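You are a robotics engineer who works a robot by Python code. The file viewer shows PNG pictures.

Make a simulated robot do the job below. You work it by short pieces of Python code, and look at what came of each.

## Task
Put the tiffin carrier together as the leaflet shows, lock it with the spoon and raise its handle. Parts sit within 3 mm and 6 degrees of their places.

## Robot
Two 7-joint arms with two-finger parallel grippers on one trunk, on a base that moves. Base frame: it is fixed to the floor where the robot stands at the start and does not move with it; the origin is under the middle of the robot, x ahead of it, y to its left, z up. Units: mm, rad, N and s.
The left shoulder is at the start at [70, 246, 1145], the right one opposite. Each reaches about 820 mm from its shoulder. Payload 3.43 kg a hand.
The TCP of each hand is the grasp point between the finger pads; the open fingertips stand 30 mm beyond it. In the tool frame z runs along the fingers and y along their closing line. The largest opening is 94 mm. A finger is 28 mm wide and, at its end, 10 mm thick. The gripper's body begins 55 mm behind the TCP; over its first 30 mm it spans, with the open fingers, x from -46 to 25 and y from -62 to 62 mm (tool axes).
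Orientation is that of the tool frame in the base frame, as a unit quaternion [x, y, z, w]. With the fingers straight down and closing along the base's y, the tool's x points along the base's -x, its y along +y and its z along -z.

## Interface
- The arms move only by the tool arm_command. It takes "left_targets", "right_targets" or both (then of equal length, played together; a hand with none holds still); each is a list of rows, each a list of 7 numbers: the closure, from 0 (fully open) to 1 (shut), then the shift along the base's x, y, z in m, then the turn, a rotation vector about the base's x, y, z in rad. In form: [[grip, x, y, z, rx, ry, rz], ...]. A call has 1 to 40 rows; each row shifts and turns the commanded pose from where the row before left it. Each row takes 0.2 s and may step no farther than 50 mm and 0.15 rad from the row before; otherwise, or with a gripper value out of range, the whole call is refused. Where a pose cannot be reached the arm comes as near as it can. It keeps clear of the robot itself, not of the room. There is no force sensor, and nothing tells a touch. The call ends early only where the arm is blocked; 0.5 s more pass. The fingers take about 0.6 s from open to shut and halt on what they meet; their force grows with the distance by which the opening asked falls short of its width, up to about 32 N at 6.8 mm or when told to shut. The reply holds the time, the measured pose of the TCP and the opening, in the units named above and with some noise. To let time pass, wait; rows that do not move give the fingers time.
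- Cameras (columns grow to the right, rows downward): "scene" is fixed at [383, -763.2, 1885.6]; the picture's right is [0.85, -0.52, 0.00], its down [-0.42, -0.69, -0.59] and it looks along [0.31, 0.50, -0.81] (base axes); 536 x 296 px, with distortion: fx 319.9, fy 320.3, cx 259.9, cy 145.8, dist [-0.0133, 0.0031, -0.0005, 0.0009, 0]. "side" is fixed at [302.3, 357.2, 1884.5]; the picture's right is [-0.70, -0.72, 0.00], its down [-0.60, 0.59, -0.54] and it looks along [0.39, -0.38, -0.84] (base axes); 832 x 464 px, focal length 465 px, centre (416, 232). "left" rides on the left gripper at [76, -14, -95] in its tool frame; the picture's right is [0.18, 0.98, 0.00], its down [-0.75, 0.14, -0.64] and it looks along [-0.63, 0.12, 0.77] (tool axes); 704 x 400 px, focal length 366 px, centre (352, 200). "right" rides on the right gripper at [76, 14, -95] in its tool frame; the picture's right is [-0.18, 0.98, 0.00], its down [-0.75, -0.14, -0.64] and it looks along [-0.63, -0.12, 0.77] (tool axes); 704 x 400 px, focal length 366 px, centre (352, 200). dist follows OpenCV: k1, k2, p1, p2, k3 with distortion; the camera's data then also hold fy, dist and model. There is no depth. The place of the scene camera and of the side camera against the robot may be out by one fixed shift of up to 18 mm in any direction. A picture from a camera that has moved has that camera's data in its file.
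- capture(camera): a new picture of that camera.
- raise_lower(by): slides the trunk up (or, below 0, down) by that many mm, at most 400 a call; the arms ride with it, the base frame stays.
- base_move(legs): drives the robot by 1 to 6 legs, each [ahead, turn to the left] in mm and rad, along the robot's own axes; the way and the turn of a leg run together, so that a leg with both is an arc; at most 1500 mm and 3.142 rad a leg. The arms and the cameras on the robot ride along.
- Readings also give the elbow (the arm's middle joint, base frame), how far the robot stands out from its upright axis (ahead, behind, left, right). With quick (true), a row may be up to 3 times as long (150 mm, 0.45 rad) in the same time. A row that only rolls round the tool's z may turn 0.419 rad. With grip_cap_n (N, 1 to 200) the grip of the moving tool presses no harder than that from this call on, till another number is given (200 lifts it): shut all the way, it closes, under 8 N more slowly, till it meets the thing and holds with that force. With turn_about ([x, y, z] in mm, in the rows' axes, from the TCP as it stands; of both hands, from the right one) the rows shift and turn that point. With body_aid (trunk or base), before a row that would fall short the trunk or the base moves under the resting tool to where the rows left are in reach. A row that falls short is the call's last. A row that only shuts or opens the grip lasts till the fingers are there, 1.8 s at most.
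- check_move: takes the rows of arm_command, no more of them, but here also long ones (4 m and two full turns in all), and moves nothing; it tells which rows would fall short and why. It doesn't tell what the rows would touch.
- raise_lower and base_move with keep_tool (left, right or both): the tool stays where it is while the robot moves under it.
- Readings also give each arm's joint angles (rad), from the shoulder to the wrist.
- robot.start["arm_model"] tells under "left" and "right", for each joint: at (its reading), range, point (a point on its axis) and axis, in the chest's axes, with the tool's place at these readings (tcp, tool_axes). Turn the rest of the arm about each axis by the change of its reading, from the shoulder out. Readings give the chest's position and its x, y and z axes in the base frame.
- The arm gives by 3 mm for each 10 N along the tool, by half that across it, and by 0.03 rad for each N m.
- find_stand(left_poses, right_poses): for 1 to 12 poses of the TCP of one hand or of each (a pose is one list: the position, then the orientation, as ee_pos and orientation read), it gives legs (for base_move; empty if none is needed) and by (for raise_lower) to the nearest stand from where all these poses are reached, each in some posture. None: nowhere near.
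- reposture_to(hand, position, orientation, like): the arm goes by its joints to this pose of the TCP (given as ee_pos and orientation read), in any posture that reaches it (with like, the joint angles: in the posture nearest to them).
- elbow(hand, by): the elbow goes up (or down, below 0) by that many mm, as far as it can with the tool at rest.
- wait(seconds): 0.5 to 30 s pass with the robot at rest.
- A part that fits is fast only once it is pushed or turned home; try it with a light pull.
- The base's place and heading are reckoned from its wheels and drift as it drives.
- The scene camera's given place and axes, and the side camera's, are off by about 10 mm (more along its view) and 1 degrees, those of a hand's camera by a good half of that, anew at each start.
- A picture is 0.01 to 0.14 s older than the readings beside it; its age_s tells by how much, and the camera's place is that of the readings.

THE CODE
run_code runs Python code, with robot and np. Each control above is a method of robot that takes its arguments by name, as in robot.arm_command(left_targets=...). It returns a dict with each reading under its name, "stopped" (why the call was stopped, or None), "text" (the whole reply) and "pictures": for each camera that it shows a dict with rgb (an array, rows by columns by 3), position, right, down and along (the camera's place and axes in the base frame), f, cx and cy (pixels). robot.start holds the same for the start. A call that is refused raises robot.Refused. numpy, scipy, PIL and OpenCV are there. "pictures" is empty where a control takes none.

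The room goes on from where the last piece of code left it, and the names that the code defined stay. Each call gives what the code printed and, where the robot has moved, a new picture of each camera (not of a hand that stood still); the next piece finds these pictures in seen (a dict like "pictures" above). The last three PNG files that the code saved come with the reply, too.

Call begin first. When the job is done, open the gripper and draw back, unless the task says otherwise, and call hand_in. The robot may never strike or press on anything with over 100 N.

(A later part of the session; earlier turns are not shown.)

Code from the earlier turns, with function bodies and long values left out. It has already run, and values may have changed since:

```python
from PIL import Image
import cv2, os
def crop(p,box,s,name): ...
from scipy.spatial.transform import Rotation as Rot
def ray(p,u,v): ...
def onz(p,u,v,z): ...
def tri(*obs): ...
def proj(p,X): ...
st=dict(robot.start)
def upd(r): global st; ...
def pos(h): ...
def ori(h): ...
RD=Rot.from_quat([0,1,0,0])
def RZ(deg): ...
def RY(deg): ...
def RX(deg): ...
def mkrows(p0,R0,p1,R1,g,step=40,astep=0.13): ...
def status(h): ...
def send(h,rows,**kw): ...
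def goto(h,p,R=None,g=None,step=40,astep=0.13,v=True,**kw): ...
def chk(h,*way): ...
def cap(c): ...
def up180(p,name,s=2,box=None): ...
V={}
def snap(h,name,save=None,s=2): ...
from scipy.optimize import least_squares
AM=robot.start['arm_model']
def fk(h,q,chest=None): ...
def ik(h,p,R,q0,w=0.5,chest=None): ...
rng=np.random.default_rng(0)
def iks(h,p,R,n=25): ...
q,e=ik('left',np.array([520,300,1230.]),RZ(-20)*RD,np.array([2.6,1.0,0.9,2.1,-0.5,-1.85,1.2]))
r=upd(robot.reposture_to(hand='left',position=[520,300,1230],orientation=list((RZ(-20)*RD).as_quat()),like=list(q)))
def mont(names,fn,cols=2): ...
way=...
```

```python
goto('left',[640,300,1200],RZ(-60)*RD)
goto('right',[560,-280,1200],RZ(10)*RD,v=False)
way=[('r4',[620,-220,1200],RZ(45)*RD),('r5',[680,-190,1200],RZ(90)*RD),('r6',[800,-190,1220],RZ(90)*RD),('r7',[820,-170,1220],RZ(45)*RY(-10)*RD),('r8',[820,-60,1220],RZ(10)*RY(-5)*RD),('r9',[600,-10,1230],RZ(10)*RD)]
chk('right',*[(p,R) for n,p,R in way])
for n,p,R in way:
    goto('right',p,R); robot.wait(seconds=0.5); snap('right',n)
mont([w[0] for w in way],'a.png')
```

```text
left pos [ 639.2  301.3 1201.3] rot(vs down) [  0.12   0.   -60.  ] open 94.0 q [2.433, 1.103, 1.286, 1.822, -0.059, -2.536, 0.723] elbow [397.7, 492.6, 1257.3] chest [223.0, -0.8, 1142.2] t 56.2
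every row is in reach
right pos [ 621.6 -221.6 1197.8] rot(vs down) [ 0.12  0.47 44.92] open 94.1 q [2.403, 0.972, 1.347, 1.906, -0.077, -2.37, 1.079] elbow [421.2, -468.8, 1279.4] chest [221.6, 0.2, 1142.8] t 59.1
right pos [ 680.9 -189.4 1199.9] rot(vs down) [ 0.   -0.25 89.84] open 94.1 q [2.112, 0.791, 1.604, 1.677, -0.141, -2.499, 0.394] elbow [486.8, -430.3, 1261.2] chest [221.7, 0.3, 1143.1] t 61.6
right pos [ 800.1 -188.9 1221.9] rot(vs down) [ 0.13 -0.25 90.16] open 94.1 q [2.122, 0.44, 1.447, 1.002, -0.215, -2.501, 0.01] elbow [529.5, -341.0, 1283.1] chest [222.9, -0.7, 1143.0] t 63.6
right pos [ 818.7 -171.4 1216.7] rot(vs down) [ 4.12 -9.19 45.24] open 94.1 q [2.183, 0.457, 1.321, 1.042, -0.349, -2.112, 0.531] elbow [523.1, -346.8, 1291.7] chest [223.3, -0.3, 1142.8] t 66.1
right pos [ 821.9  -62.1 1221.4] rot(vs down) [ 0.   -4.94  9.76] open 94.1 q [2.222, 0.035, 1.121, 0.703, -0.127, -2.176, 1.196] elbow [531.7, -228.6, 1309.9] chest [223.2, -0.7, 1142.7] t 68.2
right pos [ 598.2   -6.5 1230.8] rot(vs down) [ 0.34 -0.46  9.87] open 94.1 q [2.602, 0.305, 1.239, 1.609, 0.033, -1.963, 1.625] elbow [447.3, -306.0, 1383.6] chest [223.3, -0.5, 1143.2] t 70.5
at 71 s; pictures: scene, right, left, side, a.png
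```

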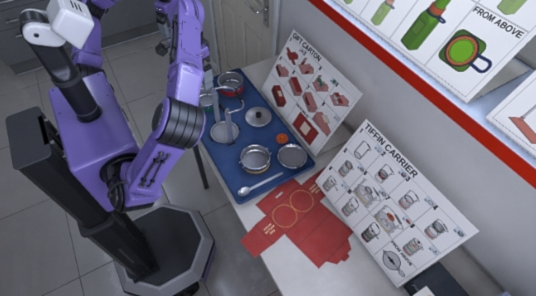

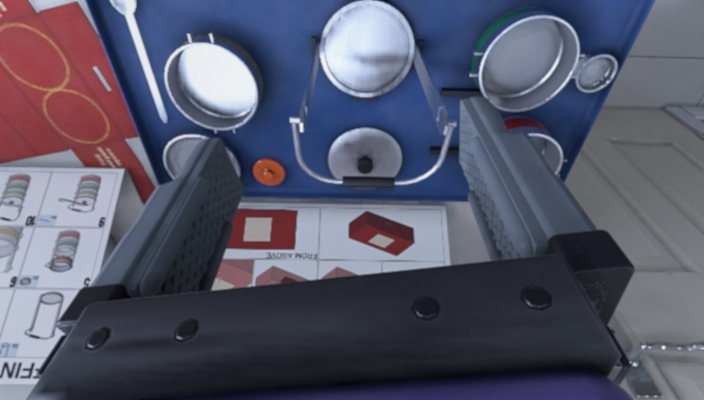

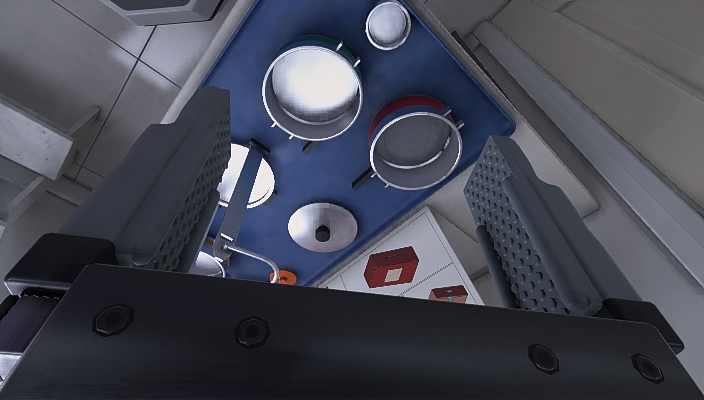

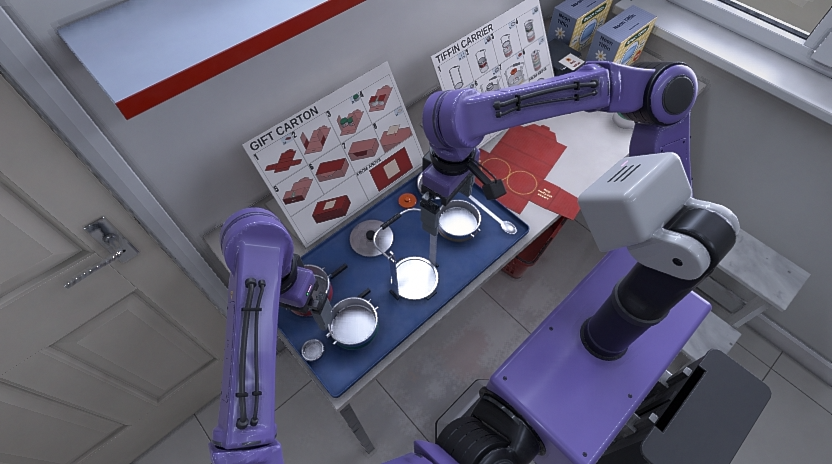

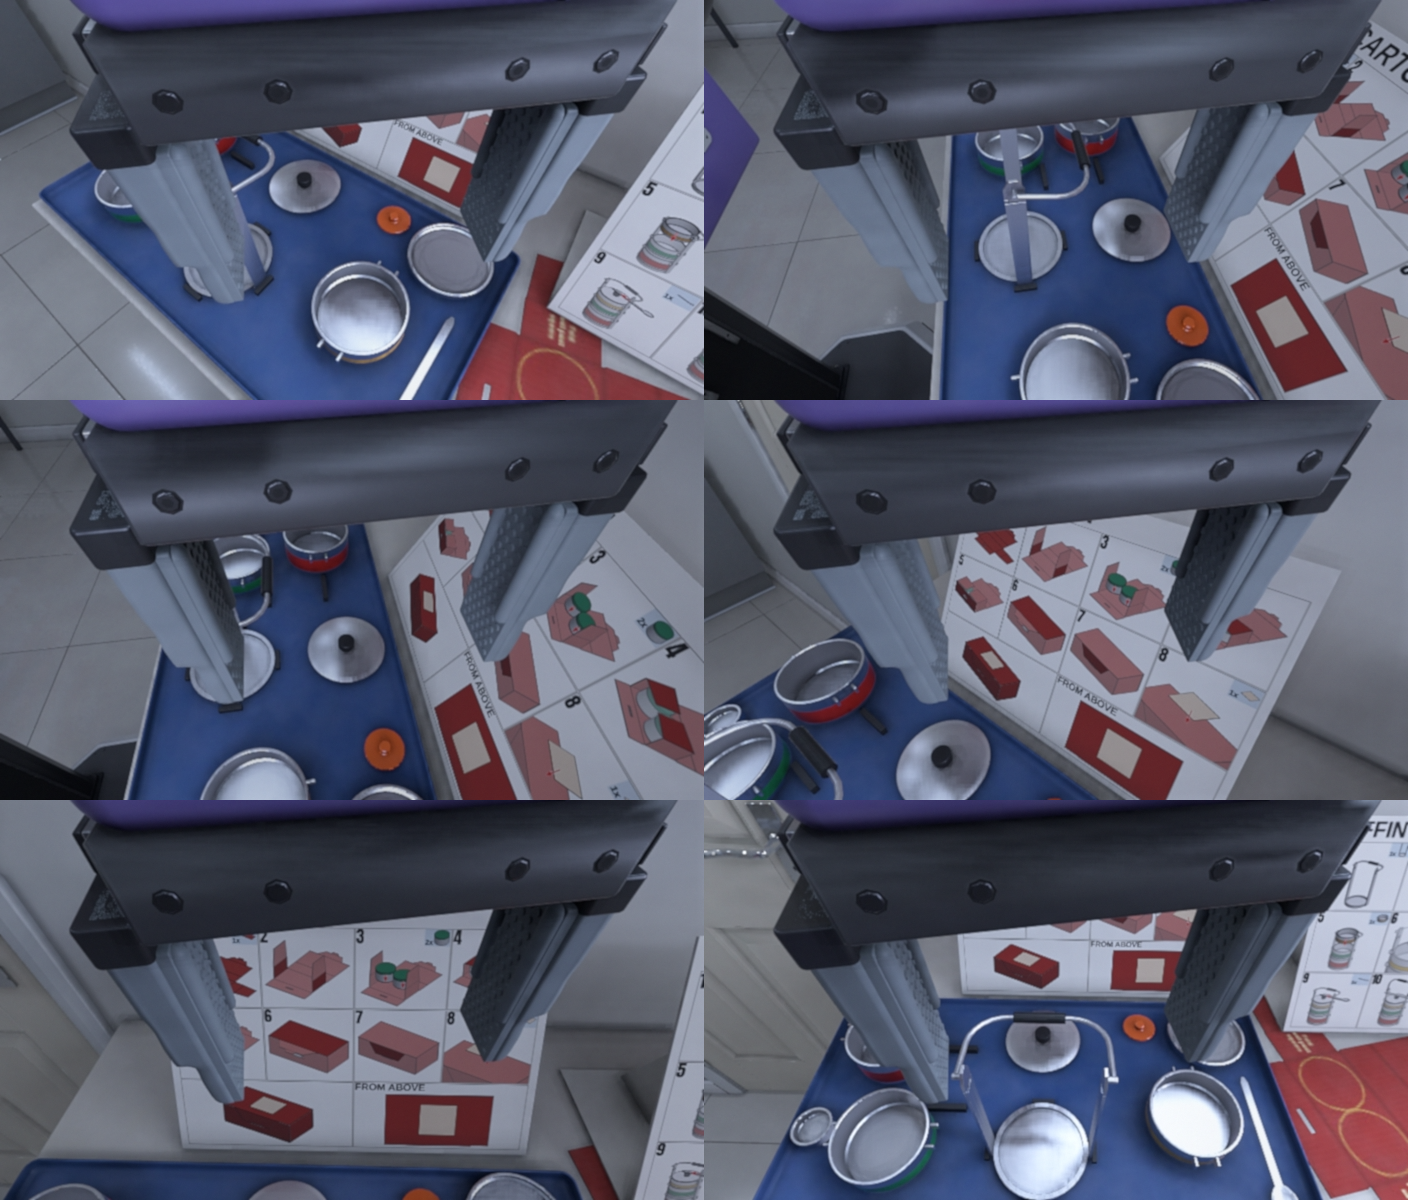

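```python
MASK={}
for h,poly in {'left':[(0,400),(0,300),(5,275),(42,232),(60,230),(150,122),(175,120),(196,88),(230,86),(232,160),(222,200),(190,272),(510,308),(475,235),(463,190),(492,133),(515,136),(545,182),(562,186),(618,298),(660,300),(685,345),(704,400)],
 'right':[(25,400),(58,322),(75,288),(95,285),(160,183),(178,178),(198,141),(220,137),(245,188),(212,290),(490,260),(468,205),(458,160),(460,98),(490,96),(508,130),(528,132),(598,229),(610,232),(636,268),(615,330),(632,365),(620,400)]}.items():
    m=np.zeros((400,704),np.uint8);cv2.fillPoly(m,[np.array(poly,np.int32)],255);MASK[h]=cv2.dilate(m,np.ones((7,7),np.uint8))==0
def fl(u,v): return 703-u,399-v
# rough leaflet plane
BL,e=tri((V['l8'],*fl(222,349)),(V['l6'],*fl(248,373)),(V['l4'],*fl(283,193)));print(BL,e)
BR,e=tri((V['l8'],*fl(577,358)),(V['r8'],*fl(526,355)),(V['r2'],333,175));print(BR,e)
G1,e=tri((V['l8'],*fl(311,118)),(V['l7'],*fl(971-704,148)),(V['r8'],*fl(261,133)));print(G1,e)
ex=(BR-BL)/np.linalg.norm(BR-BL);ey=G1-BL;ey-=ex*(ey@ex);ey/=np.linalg.norm(ey);print(ex,ey)
sc=1.5
gx,gy=np.meshgrid(np.arange(0,420*sc)/sc,300-np.arange(0,300*sc)/sc)
GX=BL+gx[...,None]*ex+gy[...,None]*ey
def rect(p,X):
    uv=proj(p,X).astype(np.float32)
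    im=cv2.remap(p['rgb'],uv[...,0],uv[...,1],cv2.INTER_CUBIC)
    m=cv2.remap(MASK[p['hand']].astype(np.uint8),uv[...,0],uv[...,1],cv2.INTER_NEAREST)>0 if 'hand' in p else np.ones(uv.shape[:2],bool)
    m&=((X-p['position'])@p['along'])>0
    return im,m
RE={n:rect(V[n],GX) for n in V}
ims=[cv2.resize(RE[n][0]*RE[n][1][...,None],None,fx=.4,fy=.4,interpolation=cv2.INTER_AREA) for n in sorted(V)]
Image.fromarray(np.vstack([np.hstack(ims[i:i+6]) for i in range(0,18,6)])).save('a.png');print(sorted(V))
```

```text
[920.11 154.19 865.64] [5.6, 2.5, 3.2]
[ 911.72 -271.26  863.14] [2.9, 2.3, 1.2]
[1060.84   37.73 1091.67] [7.9, 3.6, 8.7]
[-0.02 -1.   -0.01] [ 0.53 -0.02  0.85]
['l1', 'l2', 'l3', 'l4', 'l5', 'l6', 'l7', 'l8', 'l9', 'r1', 'r2', 'r3', 'r4', 'r5', 'r6', 'r7', 'r8', 'r9']
at 71 s; pictures: a.png
```

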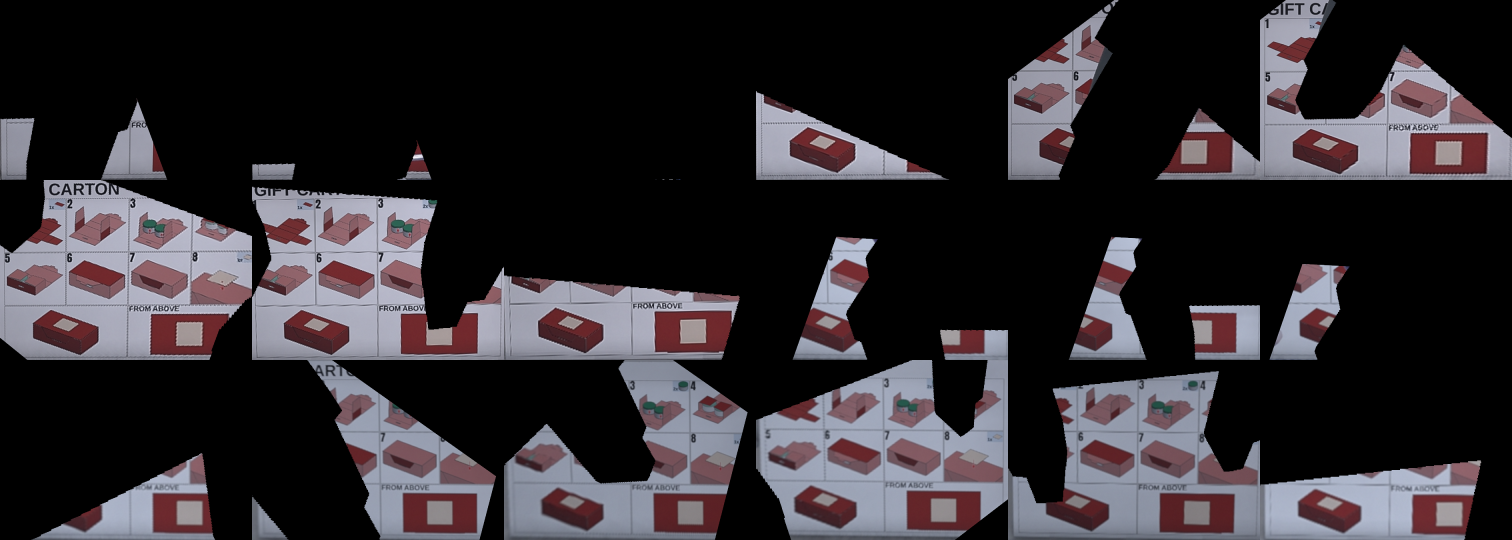

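```python
def gray(im): return cv2.GaussianBlur(cv2.cvtColor(im,cv2.COLOR_RGB2GRAY).astype(np.float32),(0,0),1.2)
GR={n:gray(RE[n][0]) for n in RE}
tracks=[];used=[]
hw,sr=14,20
for ref in ['l7','l8','r7','l6']:
    m=cv2.erode(RE[ref][1].astype(np.uint8),np.ones((2*hw+5,2*hw+5),np.uint8),borderValue=0)
    for x,y in cv2.goodFeaturesToTrack(GR[ref],80,0.05,18,mask=m,blockSize=7)[:,0].astype(int):
        if any(abs(x-a)<14 and abs(y-b)<14 for a,b in used): continue
        used.append((x,y));T=GR[ref][y-hw:y+hw+1,x-hw:x+hw+1];obs={}
        for n in RE:
            x0,y0=max(0,x-hw-sr),max(0,y-hw-sr);W=GR[n][y0:y+hw+sr+1,x0:x+hw+sr+1]
            c=cv2.matchTemplate(W,T,cv2.TM_CCOEFF_NORMED);j,i=np.unravel_index(np.argmax(c),c.shape)
            if c[j,i]<0.9 or not(0<j<c.shape[0]-1 and 0<i<c.shape[1]-1): continue
            if not RE[n][1][y0+j:y0+j+2*hw+1,x0+i:x0+i+2*hw+1].all(): continue
            dx=.5*(c[j,i-1]-c[j,i+1])/(c[j,i-1]-2*c[j,i]+c[j,i+1]);dy=.5*(c[j-1,i]-c[j+1,i])/(c[j-1,i]-2*c[j,i]+c[j+1,i])
            X=BL+(x0+i+hw+dx)/sc*ex+(300-(y0+j+hw+dy)/sc)*ey
            obs[n]=proj(V[n],X)
        if len(obs)>=3: tracks.append(obs)
print(len(tracks),{n:sum(n in t for t in tracks) for n in sorted(V)})
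CAL={'left':np.zeros(6),'right':np.zeros(6)}
def cal(p,c=None,e=None):
    if c is None: c=CAL[p['hand']]
    if e is not None: c=c+e
    A=np.array([p['right'],p['down'],p['along']]).T
    A2=A@Rot.from_rotvec(np.radians(c[3:])).as_matrix()
    q=dict(p);q['position']=p['position']+A@c[:3];q['right'],q['down'],q['along']=A2.T
    return q
names=sorted(V)
X0=np.array([tri(*[(V[n],*uv) for n,uv in t.items()])[0] for t in tracks])
idx={n:[i for i,t in enumerate(tracks) if n in t] for n in names}
UV={n:np.array([tracks[i][n] for i in idx[n]]) for n in names}
def res(x,parts=False):
    c={'left':x[:6],'right':x[6:12]};E=x[12:12+6*len(names)].reshape(-1,6);X=x[12+6*len(names):].reshape(-1,3);o=[]
    for k,n in enumerate(names):
        if idx[n]: o.append(((proj(cal(V[n],c[V[n]['hand']],E[k]),X[idx[n]])-UV[n])/0.4).ravel())
    if parts: return o
    return np.concatenate(o+[(E/[.6,.6,.6,.1,.1,.1]).ravel(),x[:12]/np.tile([4,4,4,.6,.6,.6],2)])
s=least_squares(res,np.r_[np.zeros(12+6*len(names)),X0.ravel()],loss='soft_l1',max_nfev=30)
print(s.x[:6],s.x[6:12],[round(float(np.std(o)*.4),2) for o in res(s.x,True)])
cov=np.linalg.inv(s.jac.T@s.jac);print(np.sqrt(np.diag(cov))[:12]);print(s.x[12:12+6*len(names)].reshape(-1,6))
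CAL={'left':s.x[:6].copy(),'right':s.x[6:12].copy()};XL=s.x[12+6*len(names):].reshape(-1,3)
```

```text
108 {'l1': 2, 'l2': 0, 'l3': 0, 'l4': 12, 'l5': 33, 'l6': 56, 'l7': 104, 'l8': 79, 'l9': 38, 'r1': 11, 'r2': 13, 'r3': 10, 'r4': 16, 'r5': 40, 'r6': 51, 'r7': 93, 'r8': 74, 'r9': 24}
[-3.72  1.77  5.32  0.17  0.44  0.38] [ 4.01 -0.02 -6.68 -0.05  0.11 -0.66] [2.08, 0.14, 0.18, 0.49, 0.83, 0.42, 0.82, 0.12, 5.87, 0.13, 3.03, 1.08, 1.05, 1.25, 1.16, 1.37]
[1.19 2.11 2.26 0.1  0.13 0.12 0.71 2.02 2.26 0.08 0.11 0.11]
[[ 0.02  0.11 -0.01 -0.02  0.   -0.01]
 [-0.   -0.   -0.    0.    0.   -0.  ]
 [ 0.    0.    0.    0.    0.   -0.  ]
 [ 0.07 -0.2   0.06  0.04  0.02 -0.04]
 [-0.23  0.23  0.34 -0.02 -0.02  0.01]
 [ 0.27 -0.39 -0.    0.01  0.05  0.02]
 [ 0.18  0.26  0.    0.   -0.02 -0.01]
 [-1.58 -0.01 -1.33 -0.03 -0.13  0.07]
 [ 0.22 -0.01  0.31  0.02  0.1  -0.02]
 [-0.09  0.16 -0.01 -0.02 -0.01  0.04]
 [ 0.05 -0.27 -0.34  0.05  0.04 -0.05]
 [-0.26  0.14  0.17 -0.02 -0.16  0.02]
 [ 0.   -0.01  0.09 -0.01 -0.01  0.02]
 [ 0.07  0.07  0.35 -0.01  0.1  -0.02]
 [-0.38  0.09 -0.08  0.   -0.04 -0.08]
 [ 0.25 -0.9  -0.2   0.02  0.04  0.05]
 [ 0.69  0.4   0.43 -0.02  0.04 -0.02]
 [-0.1  -0.02 -0.54  0.   -0.04  0.01]]
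at 71 s; pictures: none, as the robot has not moved
```

```python
E=s.x[12:12+6*len(names)].reshape(-1,6)
for k,n in enumerate(names):
    if idx[n]:
        d=np.linalg.norm(proj(cal(V[n],None,E[k]),XL[idx[n]])-UV[n],axis=1)<1.2
        idx[n]=[i for i,o in zip(idx[n],d) if o];UV[n]=UV[n][d]
def W(n): return cal(V[n])
ctr={'red':[('l4',*fl(267,252)),('l1',352,124),('l2',*fl(377,120+55))],
 'green':[('l4',*fl(351,337)),('l2',*fl(388,120+203)),('l9',*fl(878-704,1137-800))],
 'yellow':[('r4',*fl(360,307)),('r9',*fl(1190-704,1115-800)),('l6',*fl(457,573-400))],
 'plate':[('r2',360,91),('r1',*fl(303,120+107)),('l6',*fl(379,550-400))],
 'lid':[('l5',*fl(972-704,247)),('l6',*fl(356,681-400)),('r6',*fl(346,650-400)),('r9',*fl(1042-704,1044-800))],
 'cap':[('l6',*fl(359,594-400)),('r6',*fl(385,750-400)),('r9',*fl(1138-704,1028-800))],
 'cup':[('l2',*fl(271,120+167)),('l4',*fl(259,382)),('l9',*fl(810-704,1124-800))],
 'base':[('l3',320,148),('l9',365,48),('l5',*fl(1090-704,263)),('r5',*fl(1020-704,247))]}
CI={}
for k,o in ctr.items():
    X,e=tri(*[(W(n),u,v) for n,u,v in o]);print(k,X,e);CI[k]=np.r_[X,{'cap':22,'cup':21}.get(k,54)]
def circ(c,n=72):
    t=np.linspace(0,2*np.pi,n,endpoint=False);return np.c_[c[0]+c[3]*np.cos(t),c[1]+c[3]*np.sin(t),np.full(n,c[2])]
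def overlay(p,curves,fn=None,s=2,box=None,flip=True):
    im=cv2.resize(p['rgb'],None,fx=s,fy=s,interpolation=cv2.INTER_CUBIC)
    for X in curves:
        X=np.atleast_2d(X);ok=(X-p['position'])@p['along']>10
        for u,v in proj(p,X[ok]):
            if abs(u)<2000 and abs(v)<2000: cv2.circle(im,(int(round((u+.5)*s-.5)),int(round((v+.5)*s-.5))),1,(0,255,0),-1)
    if box: im=im[int(box[1]*s):int(box[3]*s),int(box[0]*s):int(box[2]*s)]
    if flip: im=np.rot90(im,2)
    if fn: Image.fromarray(np.ascontiguousarray(im)).save(fn)
    return im
Image.fromarray(np.vstack([overlay(W(n),[circ(c) for c in CI.values()],box=(0,0,704,250)) for n in ('l9','l2','r4')])).save('a.png')
```

```text
red [807.97 225.28 912.61] [3.0, 2.4, 0.9]
green [668.24 198.24 905.76] [3.3, 2.0, 1.6]
yellow [ 699.99 -172.42  896.86] [1.3, 5.4, 4.8]
plate [ 827.67 -227.53  876.82] [2.3, 0.8, 3.2]
lid [825.52  16.09 862.45] [2.9, 1.2, 0.2, 2.7]
cap [ 848.52 -132.81  866.46] [0.8, 1.0, 1.4]
cup [691.71 299.04 881.18] [1.7, 3.1, 1.4]
base [666.21  15.03 865.8 ] [2.5, 1.8, 0.3, 1.5]
at 71 s; pictures: a.png
```

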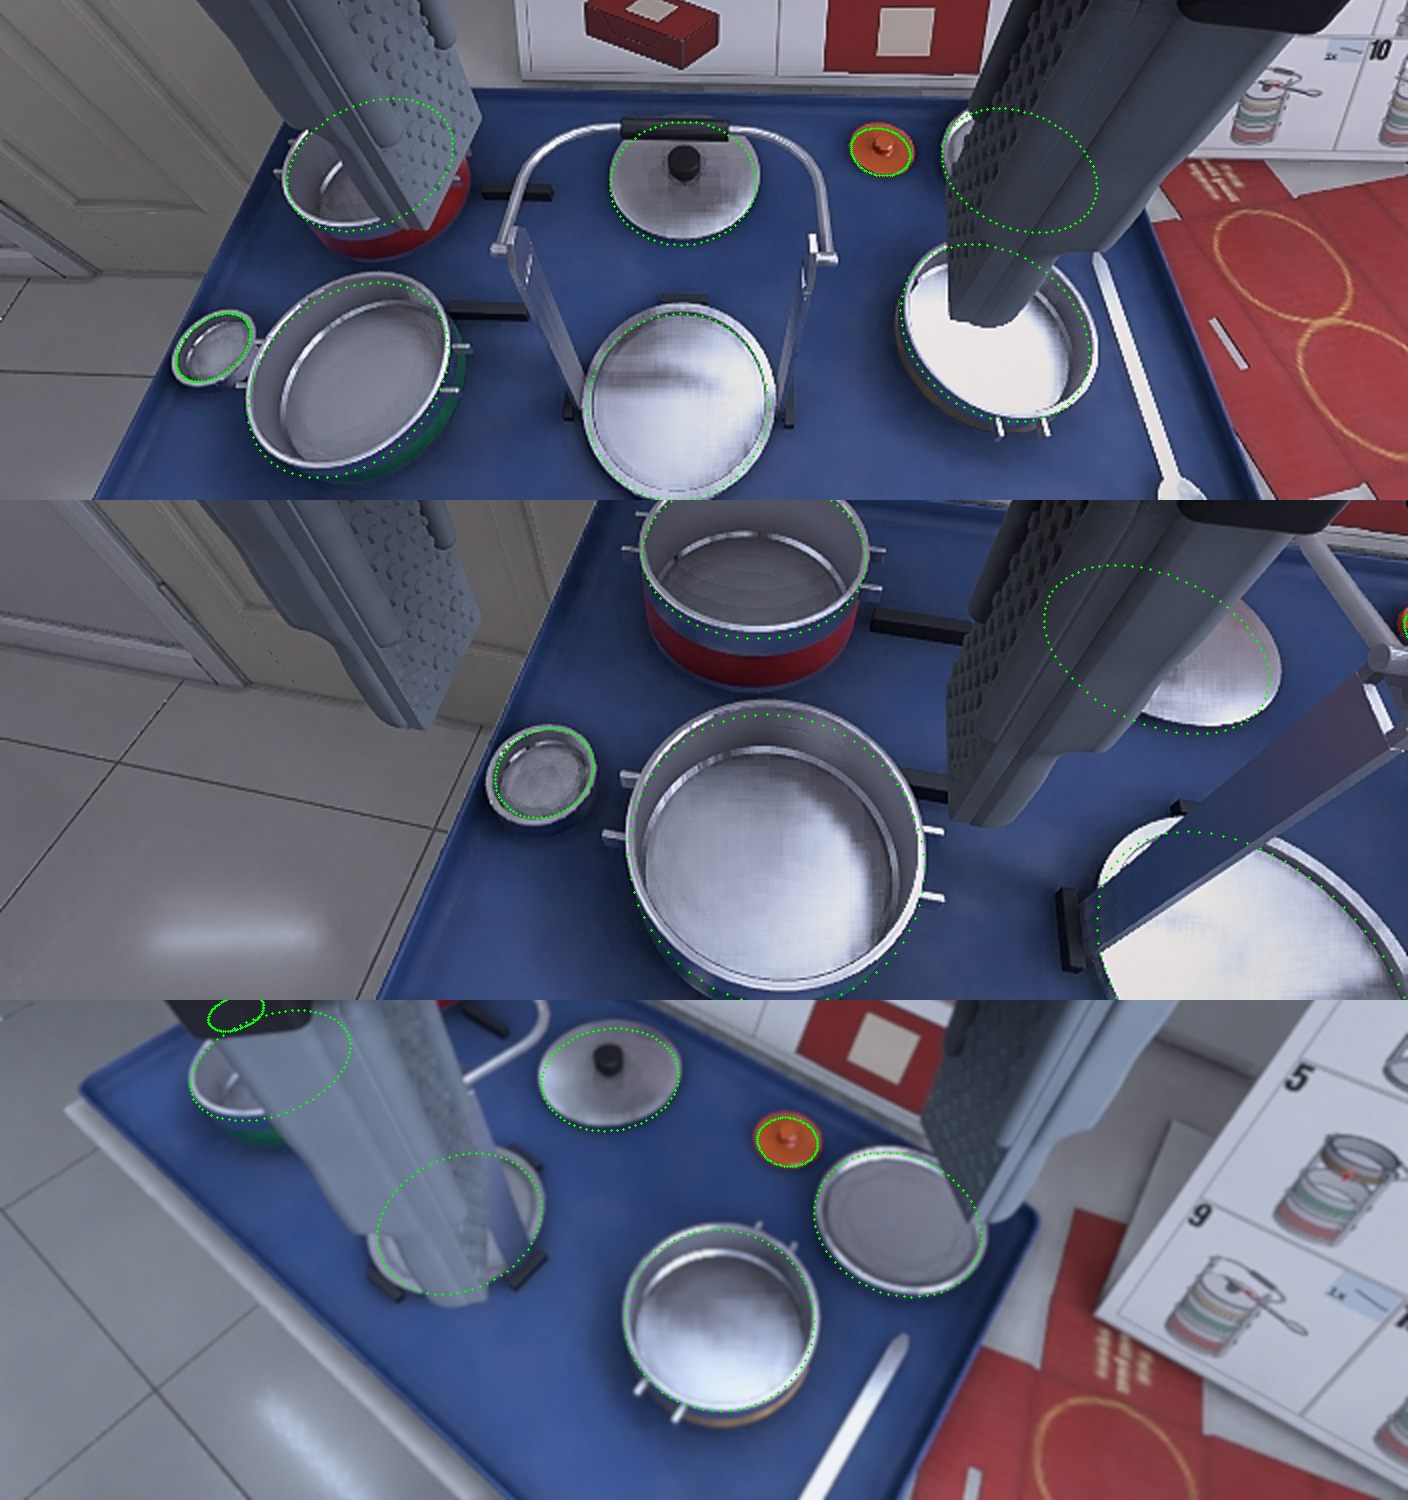

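```python
from scipy.ndimage import map_coordinates
def samp(img,uv): return map_coordinates(img,[uv[...,1],uv[...,0]],order=1,mode='nearest')
def edges(p,c,w,n=90,mask=True):
    X=circ(c,n);ok=(X-p['position'])@p['along']>30
    if ok.sum()<n: return None
    uv=proj(p,X);t=np.roll(uv,-1,0)-np.roll(uv,1,0);t/=np.linalg.norm(t,axis=1)[:,None]
    N=np.c_[t[:,1],-t[:,0]];N*=np.sign(((uv-uv.mean(0))*N).sum(1))[:,None]
    ss=np.arange(-w-2,w+2.01,.25);Q=uv[:,None]+ss[None,:,None]*N[:,None]
    im=cv2.GaussianBlur(p['rgb'].astype(np.float32),(0,0),.6);r=samp(im[...,0],Q);b=samp(im[...,2],Q)
    inside=(Q[...,0]>1)&(Q[...,0]<702)&(Q[...,1]>1)&(Q[...,1]<398)
    if mask: inside&=samp(MASK[p['hand']].astype(np.float32),Q)>.99
    g=np.zeros_like(r);g[:,4:-4]=r[:,:-8]-r[:,8:]
    blue=np.zeros_like(r,bool);blue[:,:-8]=b[:,8:]>1.55*r[:,8:]
    g[~blue]=0;g[:,:8]=0;g[:,-8:]=0
    j=g.argmax(1);ii=np.arange(n);good=inside.all(1)&(g[ii,j]>25)&(j>8)&(j<len(ss)-9)
    return ii[good],Q[ii,j][good],N[good]
keys=list(CI);CI['cap'][3]=24;CI['cup'][3]=24
EV={n:np.zeros(6) for n in names}
for w in (8,5,3,2):
    for k in keys:
        ob={n:edges(cal(V[n],None,EV[n]),CI[k],w) for n in names};ob={n:o for n,o in ob.items() if o is not None and len(o[0])>25}
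        PV={n:cal(V[n],None,EV[n]) for n in ob}
        f=lambda c:np.concatenate([((proj(PV[n],circ(c,90)[o[0]])-o[1])*o[2]).sum(1) for n,o in ob.items()])
        CI[k]=least_squares(f,CI[k],loss='soft_l1',f_scale=.5).x
        if w==2: print(k,CI[k],len(ob),np.std(f(CI[k])))
for it in range(2):
    OB={}
    for n in names:
        for k in keys:
            o=edges(cal(V[n],None,EV[n]),CI[k],2.5)
            if o is not None and len(o[0])>25: OB[n,k]=o
    nv=len(names);nc=len(keys)
    def res2(x):
        c={'left':x[:6],'right':x[6:12]};E=x[12:12+6*nv].reshape(-1,6);Cc=x[12+6*nv:12+6*nv+4*nc].reshape(-1,4);X=x[12+6*nv+4*nc:].reshape(-1,3);o=[]
        CC=[circ(cc,90) for cc in Cc]
        for k,n in enumerate(names):
            p=cal(V[n],c[V[n]['hand']],E[k])
            if idx[n]: o.append(((proj(p,X[idx[n]])-UV[n])/0.4).ravel())
            for j,kk in enumerate(keys):
                if (n,kk) in OB:
                    b=OB[n,kk];o.append(((proj(p,CC[j][b[0]])-b[1])*b[2]).sum(1)/0.8)
        return np.concatenate(o+[(E/[.5,.5,.5,.08,.08,.08]).ravel(),x[:12]/np.tile([4,4,4,.6,.6,.6],2),(X-XL).ravel()/20])
    s2=least_squares(res2,np.r_[CAL['left'],CAL['right'],np.concatenate([EV[n] for n in names]),np.concatenate([CI[k] for k in keys]),XL.ravel()],loss='soft_l1',max_nfev=12)
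    x=s2.x;CAL={'left':x[:6].copy(),'right':x[6:12].copy()}
    for k,n in enumerate(names): EV[n]=x[12+6*k:18+6*k].copy()
    for j,k in enumerate(keys): CI[k]=x[12+6*nv+4*j:16+6*nv+4*j].copy()
print(CAL);print(np.sqrt(np.diag(np.linalg.inv(s2.jac.T@s2.jac)))[:12])
for k in keys: print(k,CI[k])
print(np.array([EV[n] for n in names]))
def W(n): return cal(V[n],None,EV.get(n,np.zeros(6)))
Image.fromarray(np.vstack([overlay(W(n),[circ(c) for c in CI.values()],box=(0,0,704,250)) for n in ('l9','l2','r4')])).save('a.png')
```

```text
red [808.3  225.25 918.89  55.01] 8 0.6175009109866748
green [672.85 199.13 908.31  55.08] 7 0.49236368842341244
yellow [ 700.47 -173.33  903.8    55.07] 10 0.6446298911865653
plate [ 830.82 -228.28  879.82   55.27] 10 0.6107352775527968
lid [826.26  15.35 871.72  55.34] 16 0.6457523154123945
cap [ 848.67 -132.66  869.92   24.39] 11 0.5443852527466848
cup [692.48 301.33 878.11  23.97] 6 0.4674607654063927
base [667.14  15.06 873.46  57.26] 10 0.7225526826418825
{'left': array([-2.69,  1.52,  4.93,  0.14,  0.35,  0.41]), 'right': array([ 4.59,  0.41, -6.27, -0.01,  0.02, -0.63])}
[0.48 1.08 1.24 0.05 0.07 0.07 0.46 1.08 1.22 0.05 0.06 0.07]
red [808.64 225.83 918.45  55.32]
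green [672.74 199.49 908.61  55.13]
yellow [ 700.61 -173.17  904.02   55.17]
plate [ 830.6  -228.04  880.24   55.31]
lid [826.45  15.6  871.1   55.36]
cap [ 848.69 -132.48  869.83   24.45]
cup [692.63 302.07 877.77  24.  ]
base [667.04  15.24 873.17  57.38]
[[ 0.28 -0.06  0.09 -0.05  0.02  0.14]
 [-0.27  0.24 -0.54 -0.05  0.01 -0.03]
 [-0.01 -1.69 -0.45  0.05  0.01 -0.07]
 [ 0.23 -0.04  0.39  0.06  0.01 -0.02]
 [-0.08  0.27  0.07 -0.03 -0.05 -0.05]
 [-0.07 -0.36  0.29  0.05  0.1   0.06]
 [ 0.35  0.25  0.25 -0.01 -0.07  0.  ]
 [-1.87  0.18 -0.88 -0.03 -0.15  0.08]
 [ 0.12  0.05  0.28  0.03  0.08 -0.04]
 [-0.1   0.3  -0.24  0.01  0.02  0.  ]
 [ 0.12 -0.64 -0.32  0.03  0.03 -0.08]
 [-0.43 -0.05  0.76 -0.05 -0.06  0.01]
 [-0.05  0.19  0.71 -0.    0.01  0.  ]
 [-0.13  0.03  0.8  -0.03  0.08  0.02]
 [-0.64  0.26 -0.16  0.01 -0.04  0.  ]
 [ 0.5  -0.68 -0.43  0.06 -0.01  0.06]
 [ 0.91  0.42  0.04 -0.01  0.    0.  ]
 [ 0.14 -0.18 -0.59 -0.01 -0.02 -0.05]]
at 71 s; pictures: a.png
```

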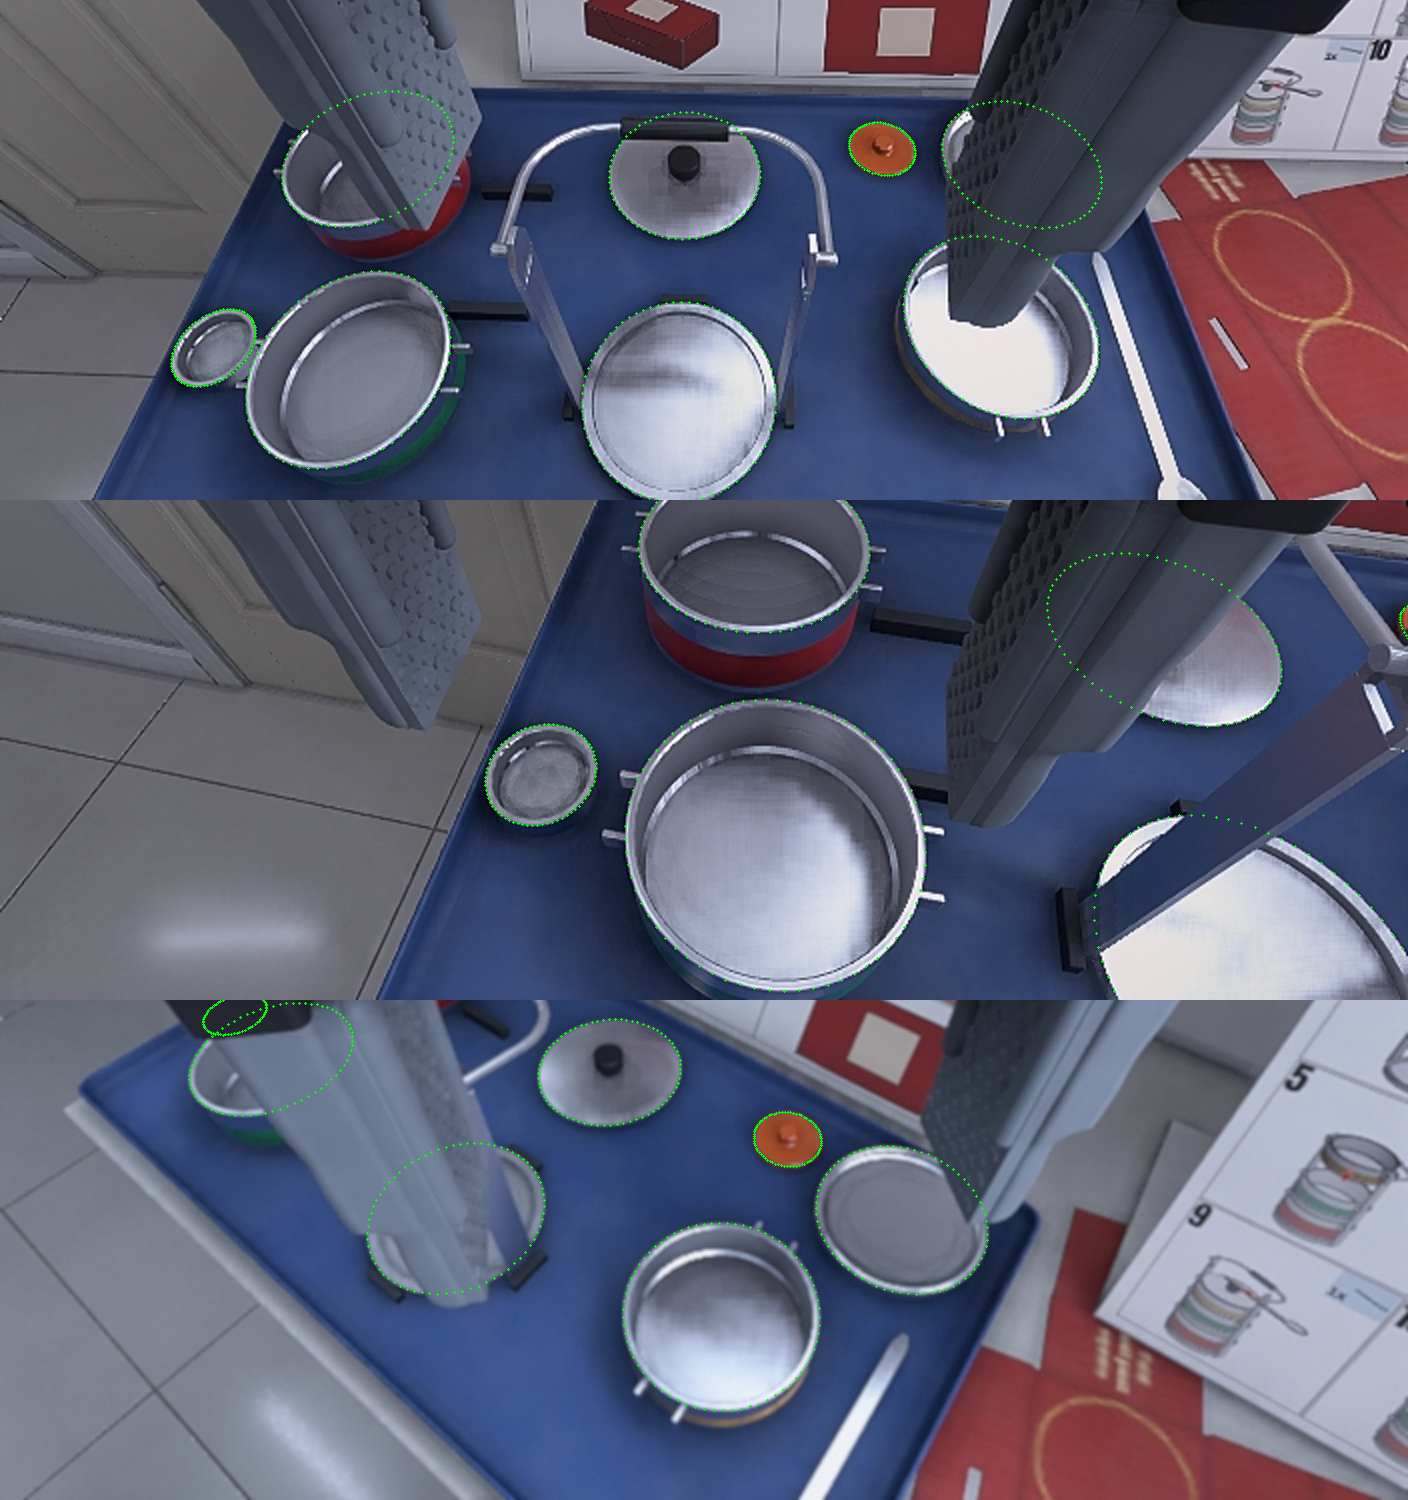

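```python
def line(a,b,n=20): return np.linspace(np.array(a,float),np.array(b,float),n)
def tool2w(p,X): return p['tcp']+p['R'].apply(X)
def tips(p,op=None):
    h=(p['open'] if op is None else op)/2;o=[]
    for s_ in (1,-1):
        o+=[tool2w(p,line([-14,s_*h,30],[14,s_*h,30],15)),tool2w(p,line([14,s_*h,30],[14,s_*(h+10),30],6)),tool2w(p,line([14,s_*h,30],[14,s_*h,0],16)),tool2w(p,line([-14,s_*h,30],[-14,s_*h,0],16))]
    return o
a=[overlay(cal(V[n]),tips(V[n]),s=4,box=(170,70,540,230)) for n in ('l8','r8')]
Image.fromarray(np.vstack(a)).save('a.png')
for h,n in (('left','l8'),('right','r8')):
    p=cal(V[n]);print(h,p['R'].inv().apply(p['position']-p['tcp']),p['R'].inv().apply(V[n]['position']-p['tcp']))
```

```text
left [ 71.34 -14.54 -90.14] [ 76.09 -12.69 -92.95]
right [ 80.04  19.44 -99.35] [ 77.21  14.27 -94.27]
at 71 s; pictures: a.png
```

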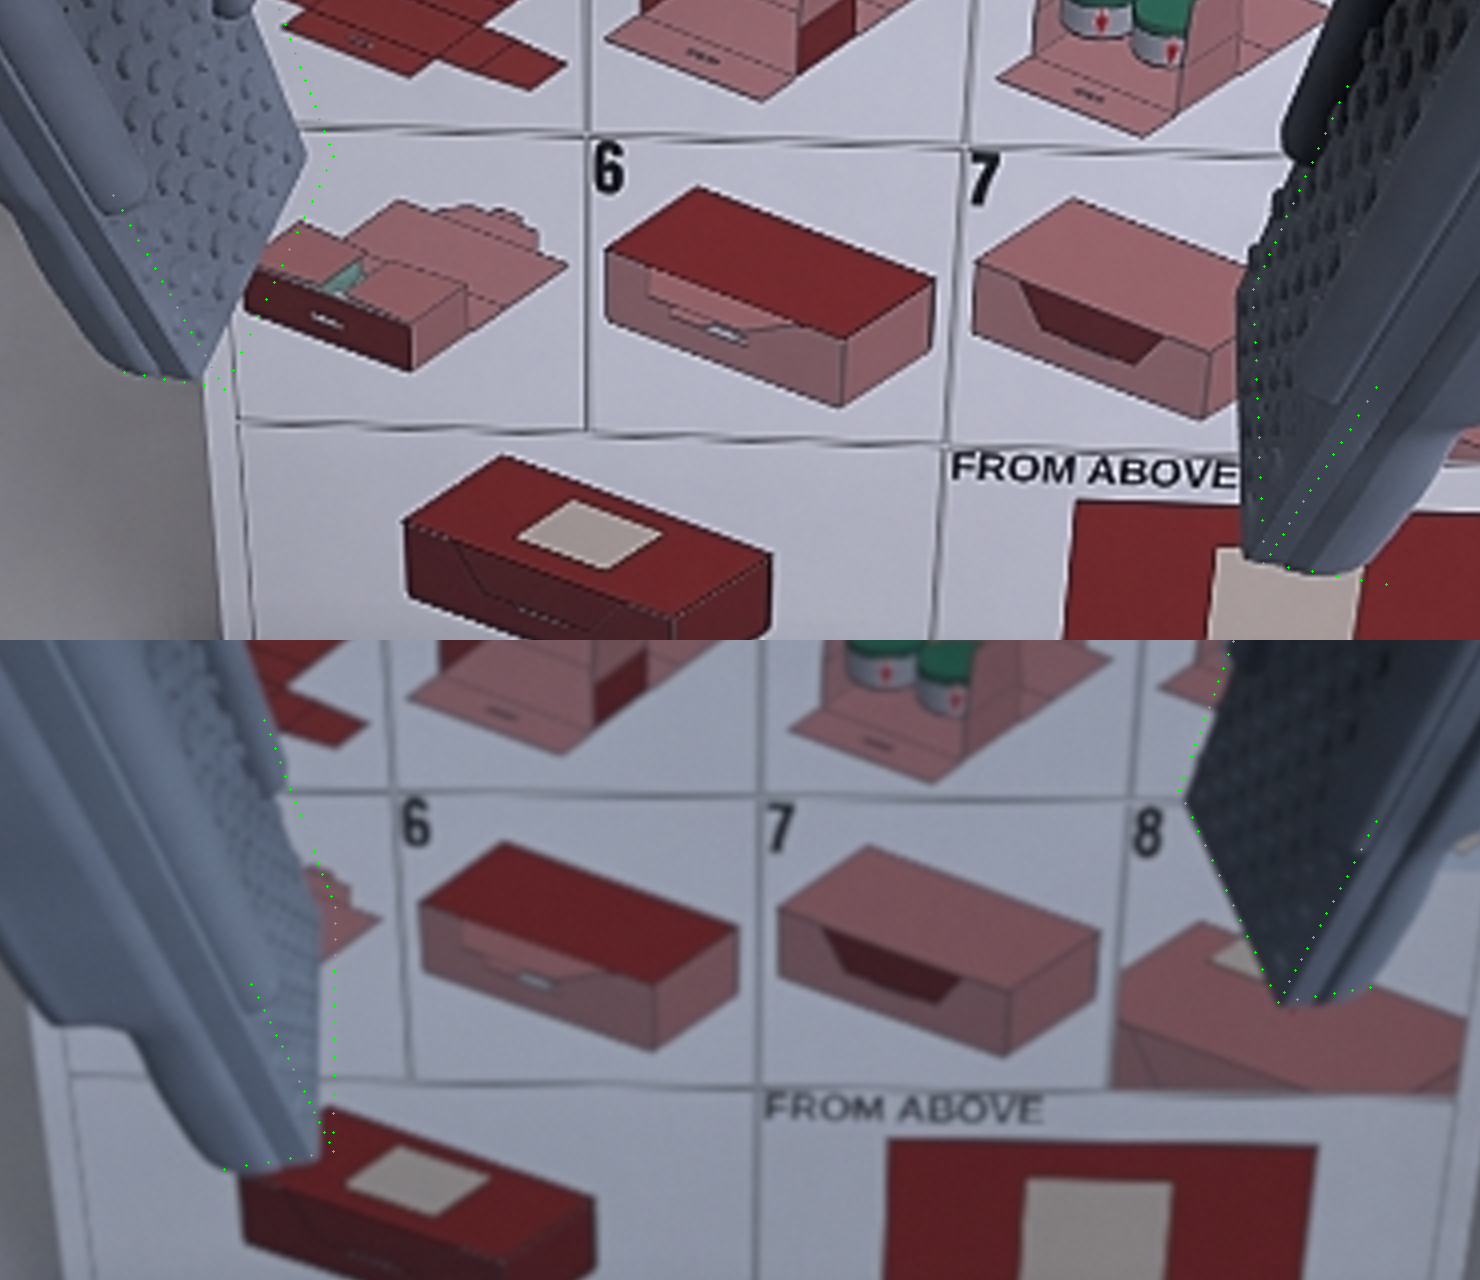

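```python
NOM={}
for h in('left','right'):
    vs=[V[n] for n in names if V[n]['hand']==h]
    t=np.mean([p['R'].inv().apply(p['position']-p['tcp']) for p in vs],0)
    Rm=Rot.concatenate([p['R'].inv()*Rot.from_matrix(np.array([p['right'],p['down'],p['along']]).T) for p in vs]).mean()
    print(h,t,np.std([p['R'].inv().apply(p['position']-p['tcp']) for p in vs],0));print(np.round(Rm.as_matrix().T,4).tolist())
    NOM[h]=(np.array([76,-14 if h=='left' else 14,-95.]),Rm)
def snap(h,name,n=4):
    t0,Rm=NOM[h];ps=[];Rs=[];ims=[]
    for i in range(n):
        p=cap(h);ims.append(p['rgb'].astype(np.float32))
        Rc=Rot.from_matrix(np.array([p['right'],p['down'],p['along']]).T)*Rm.inv()
        Rs+=[Rc,ori(h)];ps+=[p['position']-Rc.apply(t0),pos(h)]
    R=Rot.concatenate(Rs).mean();t=np.mean(ps,0);p=dict(p)
    p['rgb']=np.mean(ims,0).round().astype(np.uint8);p['position']=t+R.apply(t0);p['right'],p['down'],p['along']=(R*Rm).as_matrix().T
    p.update(tcp=t,R=R,hand=h,open=st[h+'_opening']);V[name]=p
    st[h+'_ee_pos']=t;st[h+'_orientation']=R.as_quat()
    return cal(p)
def zoom(p,X,half=60,s=6,curves=(),fn=None,grid=True):
    # crop around world point X (or pixel), upright (turned 180); tick labels give ORIGINAL pixel coordinates
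    u,v=(proj(p,X) if len(X)==3 else X);hx,hy=(half,half) if np.isscalar(half) else half
    u0,v0=int(u-hx),int(v-hy)
    M=np.array([[-1/s,0,u0+2*hx],[0,-1/s,v0+2*hy]],float)
    im=cv2.warpAffine(p['rgb'],M,(int(2*hx*s),int(2*hy*s)),flags=cv2.INTER_CUBIC|cv2.WARP_INVERSE_MAP)
    f=lambda a,b:(int(round((u0+2*hx-a)*s)),int(round((v0+2*hy-b)*s)))
    for Xc in curves:
        for a,b in proj(p,np.atleast_2d(Xc)):
            if abs(a)<3000 and abs(b)<3000: cv2.circle(im,f(a,b),1,(0,255,0),-1)
    if grid:
        stp=10 if s>=4 else 20
        for a in range(-(-u0//stp)*stp,u0+2*hx,stp):
            x=f(a,0)[0];cv2.line(im,(x,0),(x,8),(255,255,0),1);cv2.putText(im,str(a),(x-12,20),0,.38,(255,255,0),1)
        for b in range(-(-v0//stp)*stp,v0+2*hy,stp):
            y=f(0,b)[1];cv2.line(im,(0,y),(8,y),(255,255,0),1);cv2.putText(im,str(b),(10,y+4),0,.38,(255,255,0),1)
    if fn: Image.fromarray(im).save(fn)
    return im
def save(ims,fn,cols=2):
    ims=list(ims)
    while len(ims)%cols: ims.append(np.zeros_like(ims[0]))
    Image.fromarray(np.vstack([np.hstack(ims[i:i+cols]) for i in range(0,len(ims),cols)])).save(fn)
print(tri((W('l9'),416,120),(W('r9'),303,121),(W('l5'),*fl(1092-704,212))))
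print(tri((W('l9'),293,121),(W('r9'),291,121),(W('r5'),*fl(1010-704,195))))
goto('right',[600,-200,1200],RZ(60)*RD,v=False)
goto('right',[670,-170,1130],RZ(90)*RY(-25)*RD)
goto('left',[670,200,1130],RZ(-90)*RY(-25)*RD)
robot.wait(seconds=.5)
a=snap('left','l10');b=snap('right','r10')
save([zoom(a,(352,130),(120,130),3),zoom(b,(352,130),(120,130),3)],'a.png')
```

```text
left [ 76.07 -13.95 -93.76] [1.09 0.77 0.65]
[[0.1842, 0.9829, -0.0002], [-0.7532, 0.141, -0.6425], [-0.6315, 0.1185, 0.7663]]
right [ 75.94  14.68 -94.88] [1.4  0.71 0.69]
[[-0.1842, 0.9829, 0.0], [-0.7538, -0.1413, -0.6417], [-0.6307, -0.1182, 0.7669]]
(array([ 672.19,   16.33, 1025.69]), [39.4, 62.9, 29.9])
(array([ 663.18,  -50.77, 1053.31]), [3.2, 2.5, 2.1])
right pos [ 671.6 -170.1 1131.1] rot(vs down) [ 19.75 -20.13  88.47] open 94.1 q [1.922, 1.061, 1.63, 1.911, -0.445, -1.812, -0.075] elbow [451.6, -483.4, 1199.9] chest [222.2, -0.0, 1140.7] t 74.8
left pos [ 671.8  200.4 1128.9] rot(vs down) [-19.47 -19.73 -88.52] open 94.0 q [1.918, 1.121, 1.623, 1.901, -0.417, -1.861, -0.122] elbow [436.3, 498.9, 1199.7] chest [222.9, -0.1, 1143.3] t 76.6
at 77 s; pictures: scene, right, left, side, a.png
```

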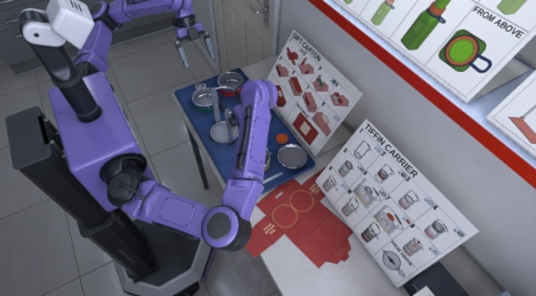

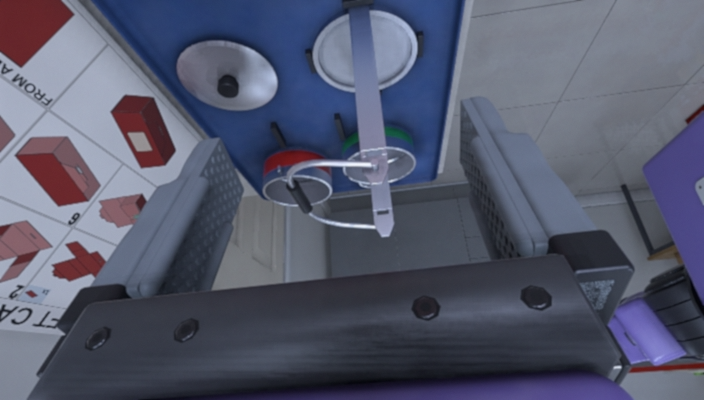

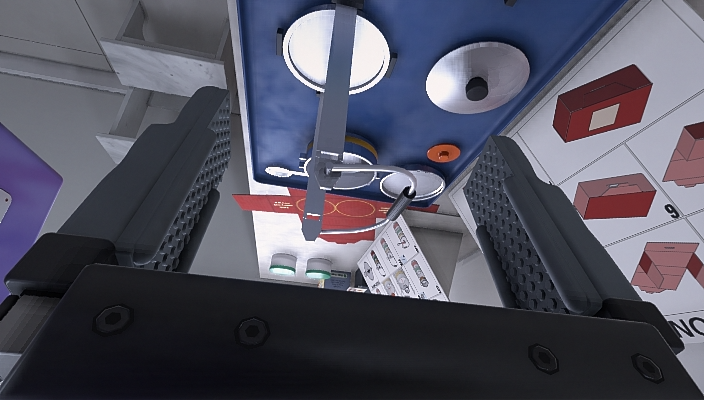

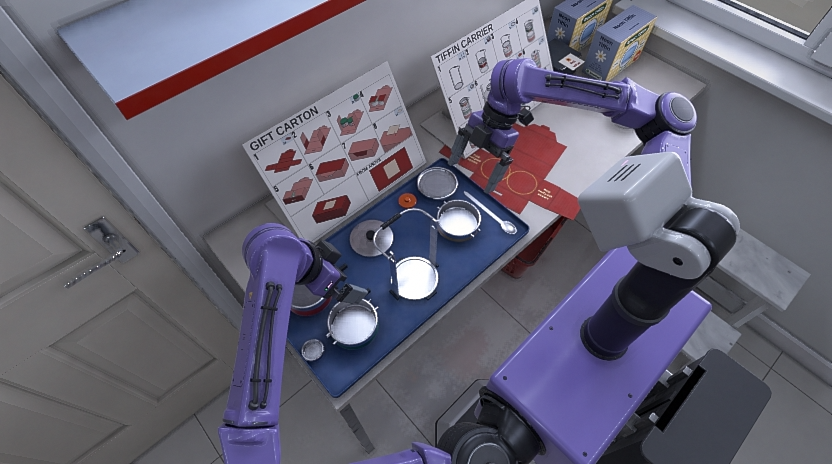

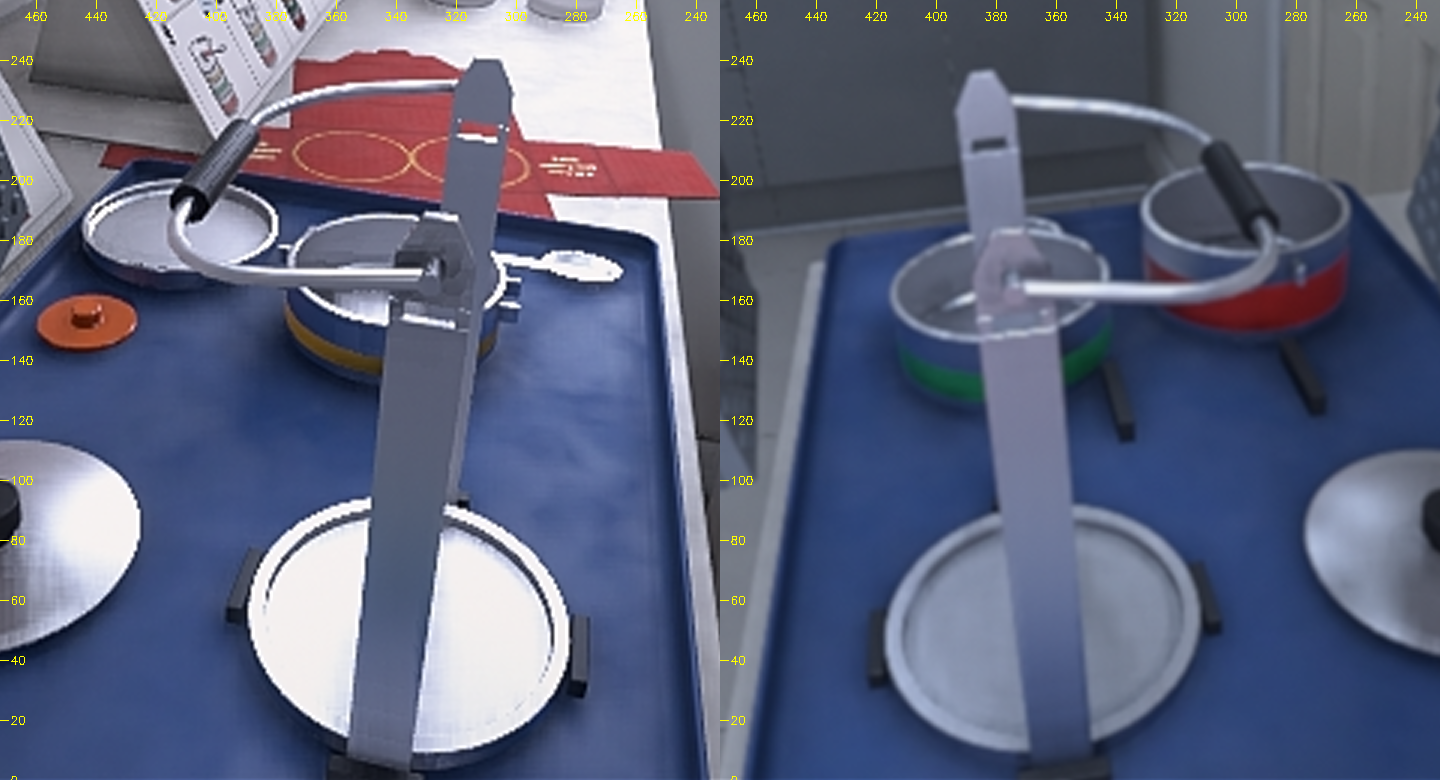

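```python
for h in('left','right'):
    A=[]
    for i in range(14):
        p=cap(h);A.append(np.r_[pos(h),p['position'],ori(h).inv().apply(p['position']-pos(h))])
    A=np.array(A);print(h,A.mean(0),A.std(0))
goto('right',[668,-125,1075],RZ(90)*RY(-35)*RD)
goto('left',[668,155,1075],RZ(-90)*RY(-35)*RD)
robot.wait(seconds=.5)
a=snap('left','l11');b=snap('right','r11')
save([zoom(a,(325,165),(60,90),6),zoom(b,(380,165),(60,90),6)],'a.png')
```

```text
left [ 672.64  201.46 1128.01  659.5   311.4  1181.4    77.2   -13.11  -94.75] [0. 0. 0. 0. 0. 0. 0. 0. 0.]
right [ 671.71 -170.42 1131.    657.4  -280.1  1184.5    76.23   13.94  -95.35] [0. 0. 0. 0. 0. 0. 0. 0. 0.]
right pos [ 667.4 -125.1 1075.4] rot(vs down) [ 27.44 -27.06  86.97] open 94.1 q [1.703, 1.077, 1.672, 2.019, -0.637, -1.475, -0.211] elbow [455.2, -491.0, 1168.0] chest [223.3, 0.6, 1144.9] t 78.1
left pos [ 667.9  156.7 1075.4] rot(vs down) [-27.45 -27.2  -86.87] open 94.0 q [1.717, 1.147, 1.66, 2.009, -0.581, -1.52, -0.274] elbow [436.5, 499.9, 1172.5] chest [223.2, 0.6, 1144.9] t 79.1
at 80 s; pictures: scene, right, left, side, a.png
```

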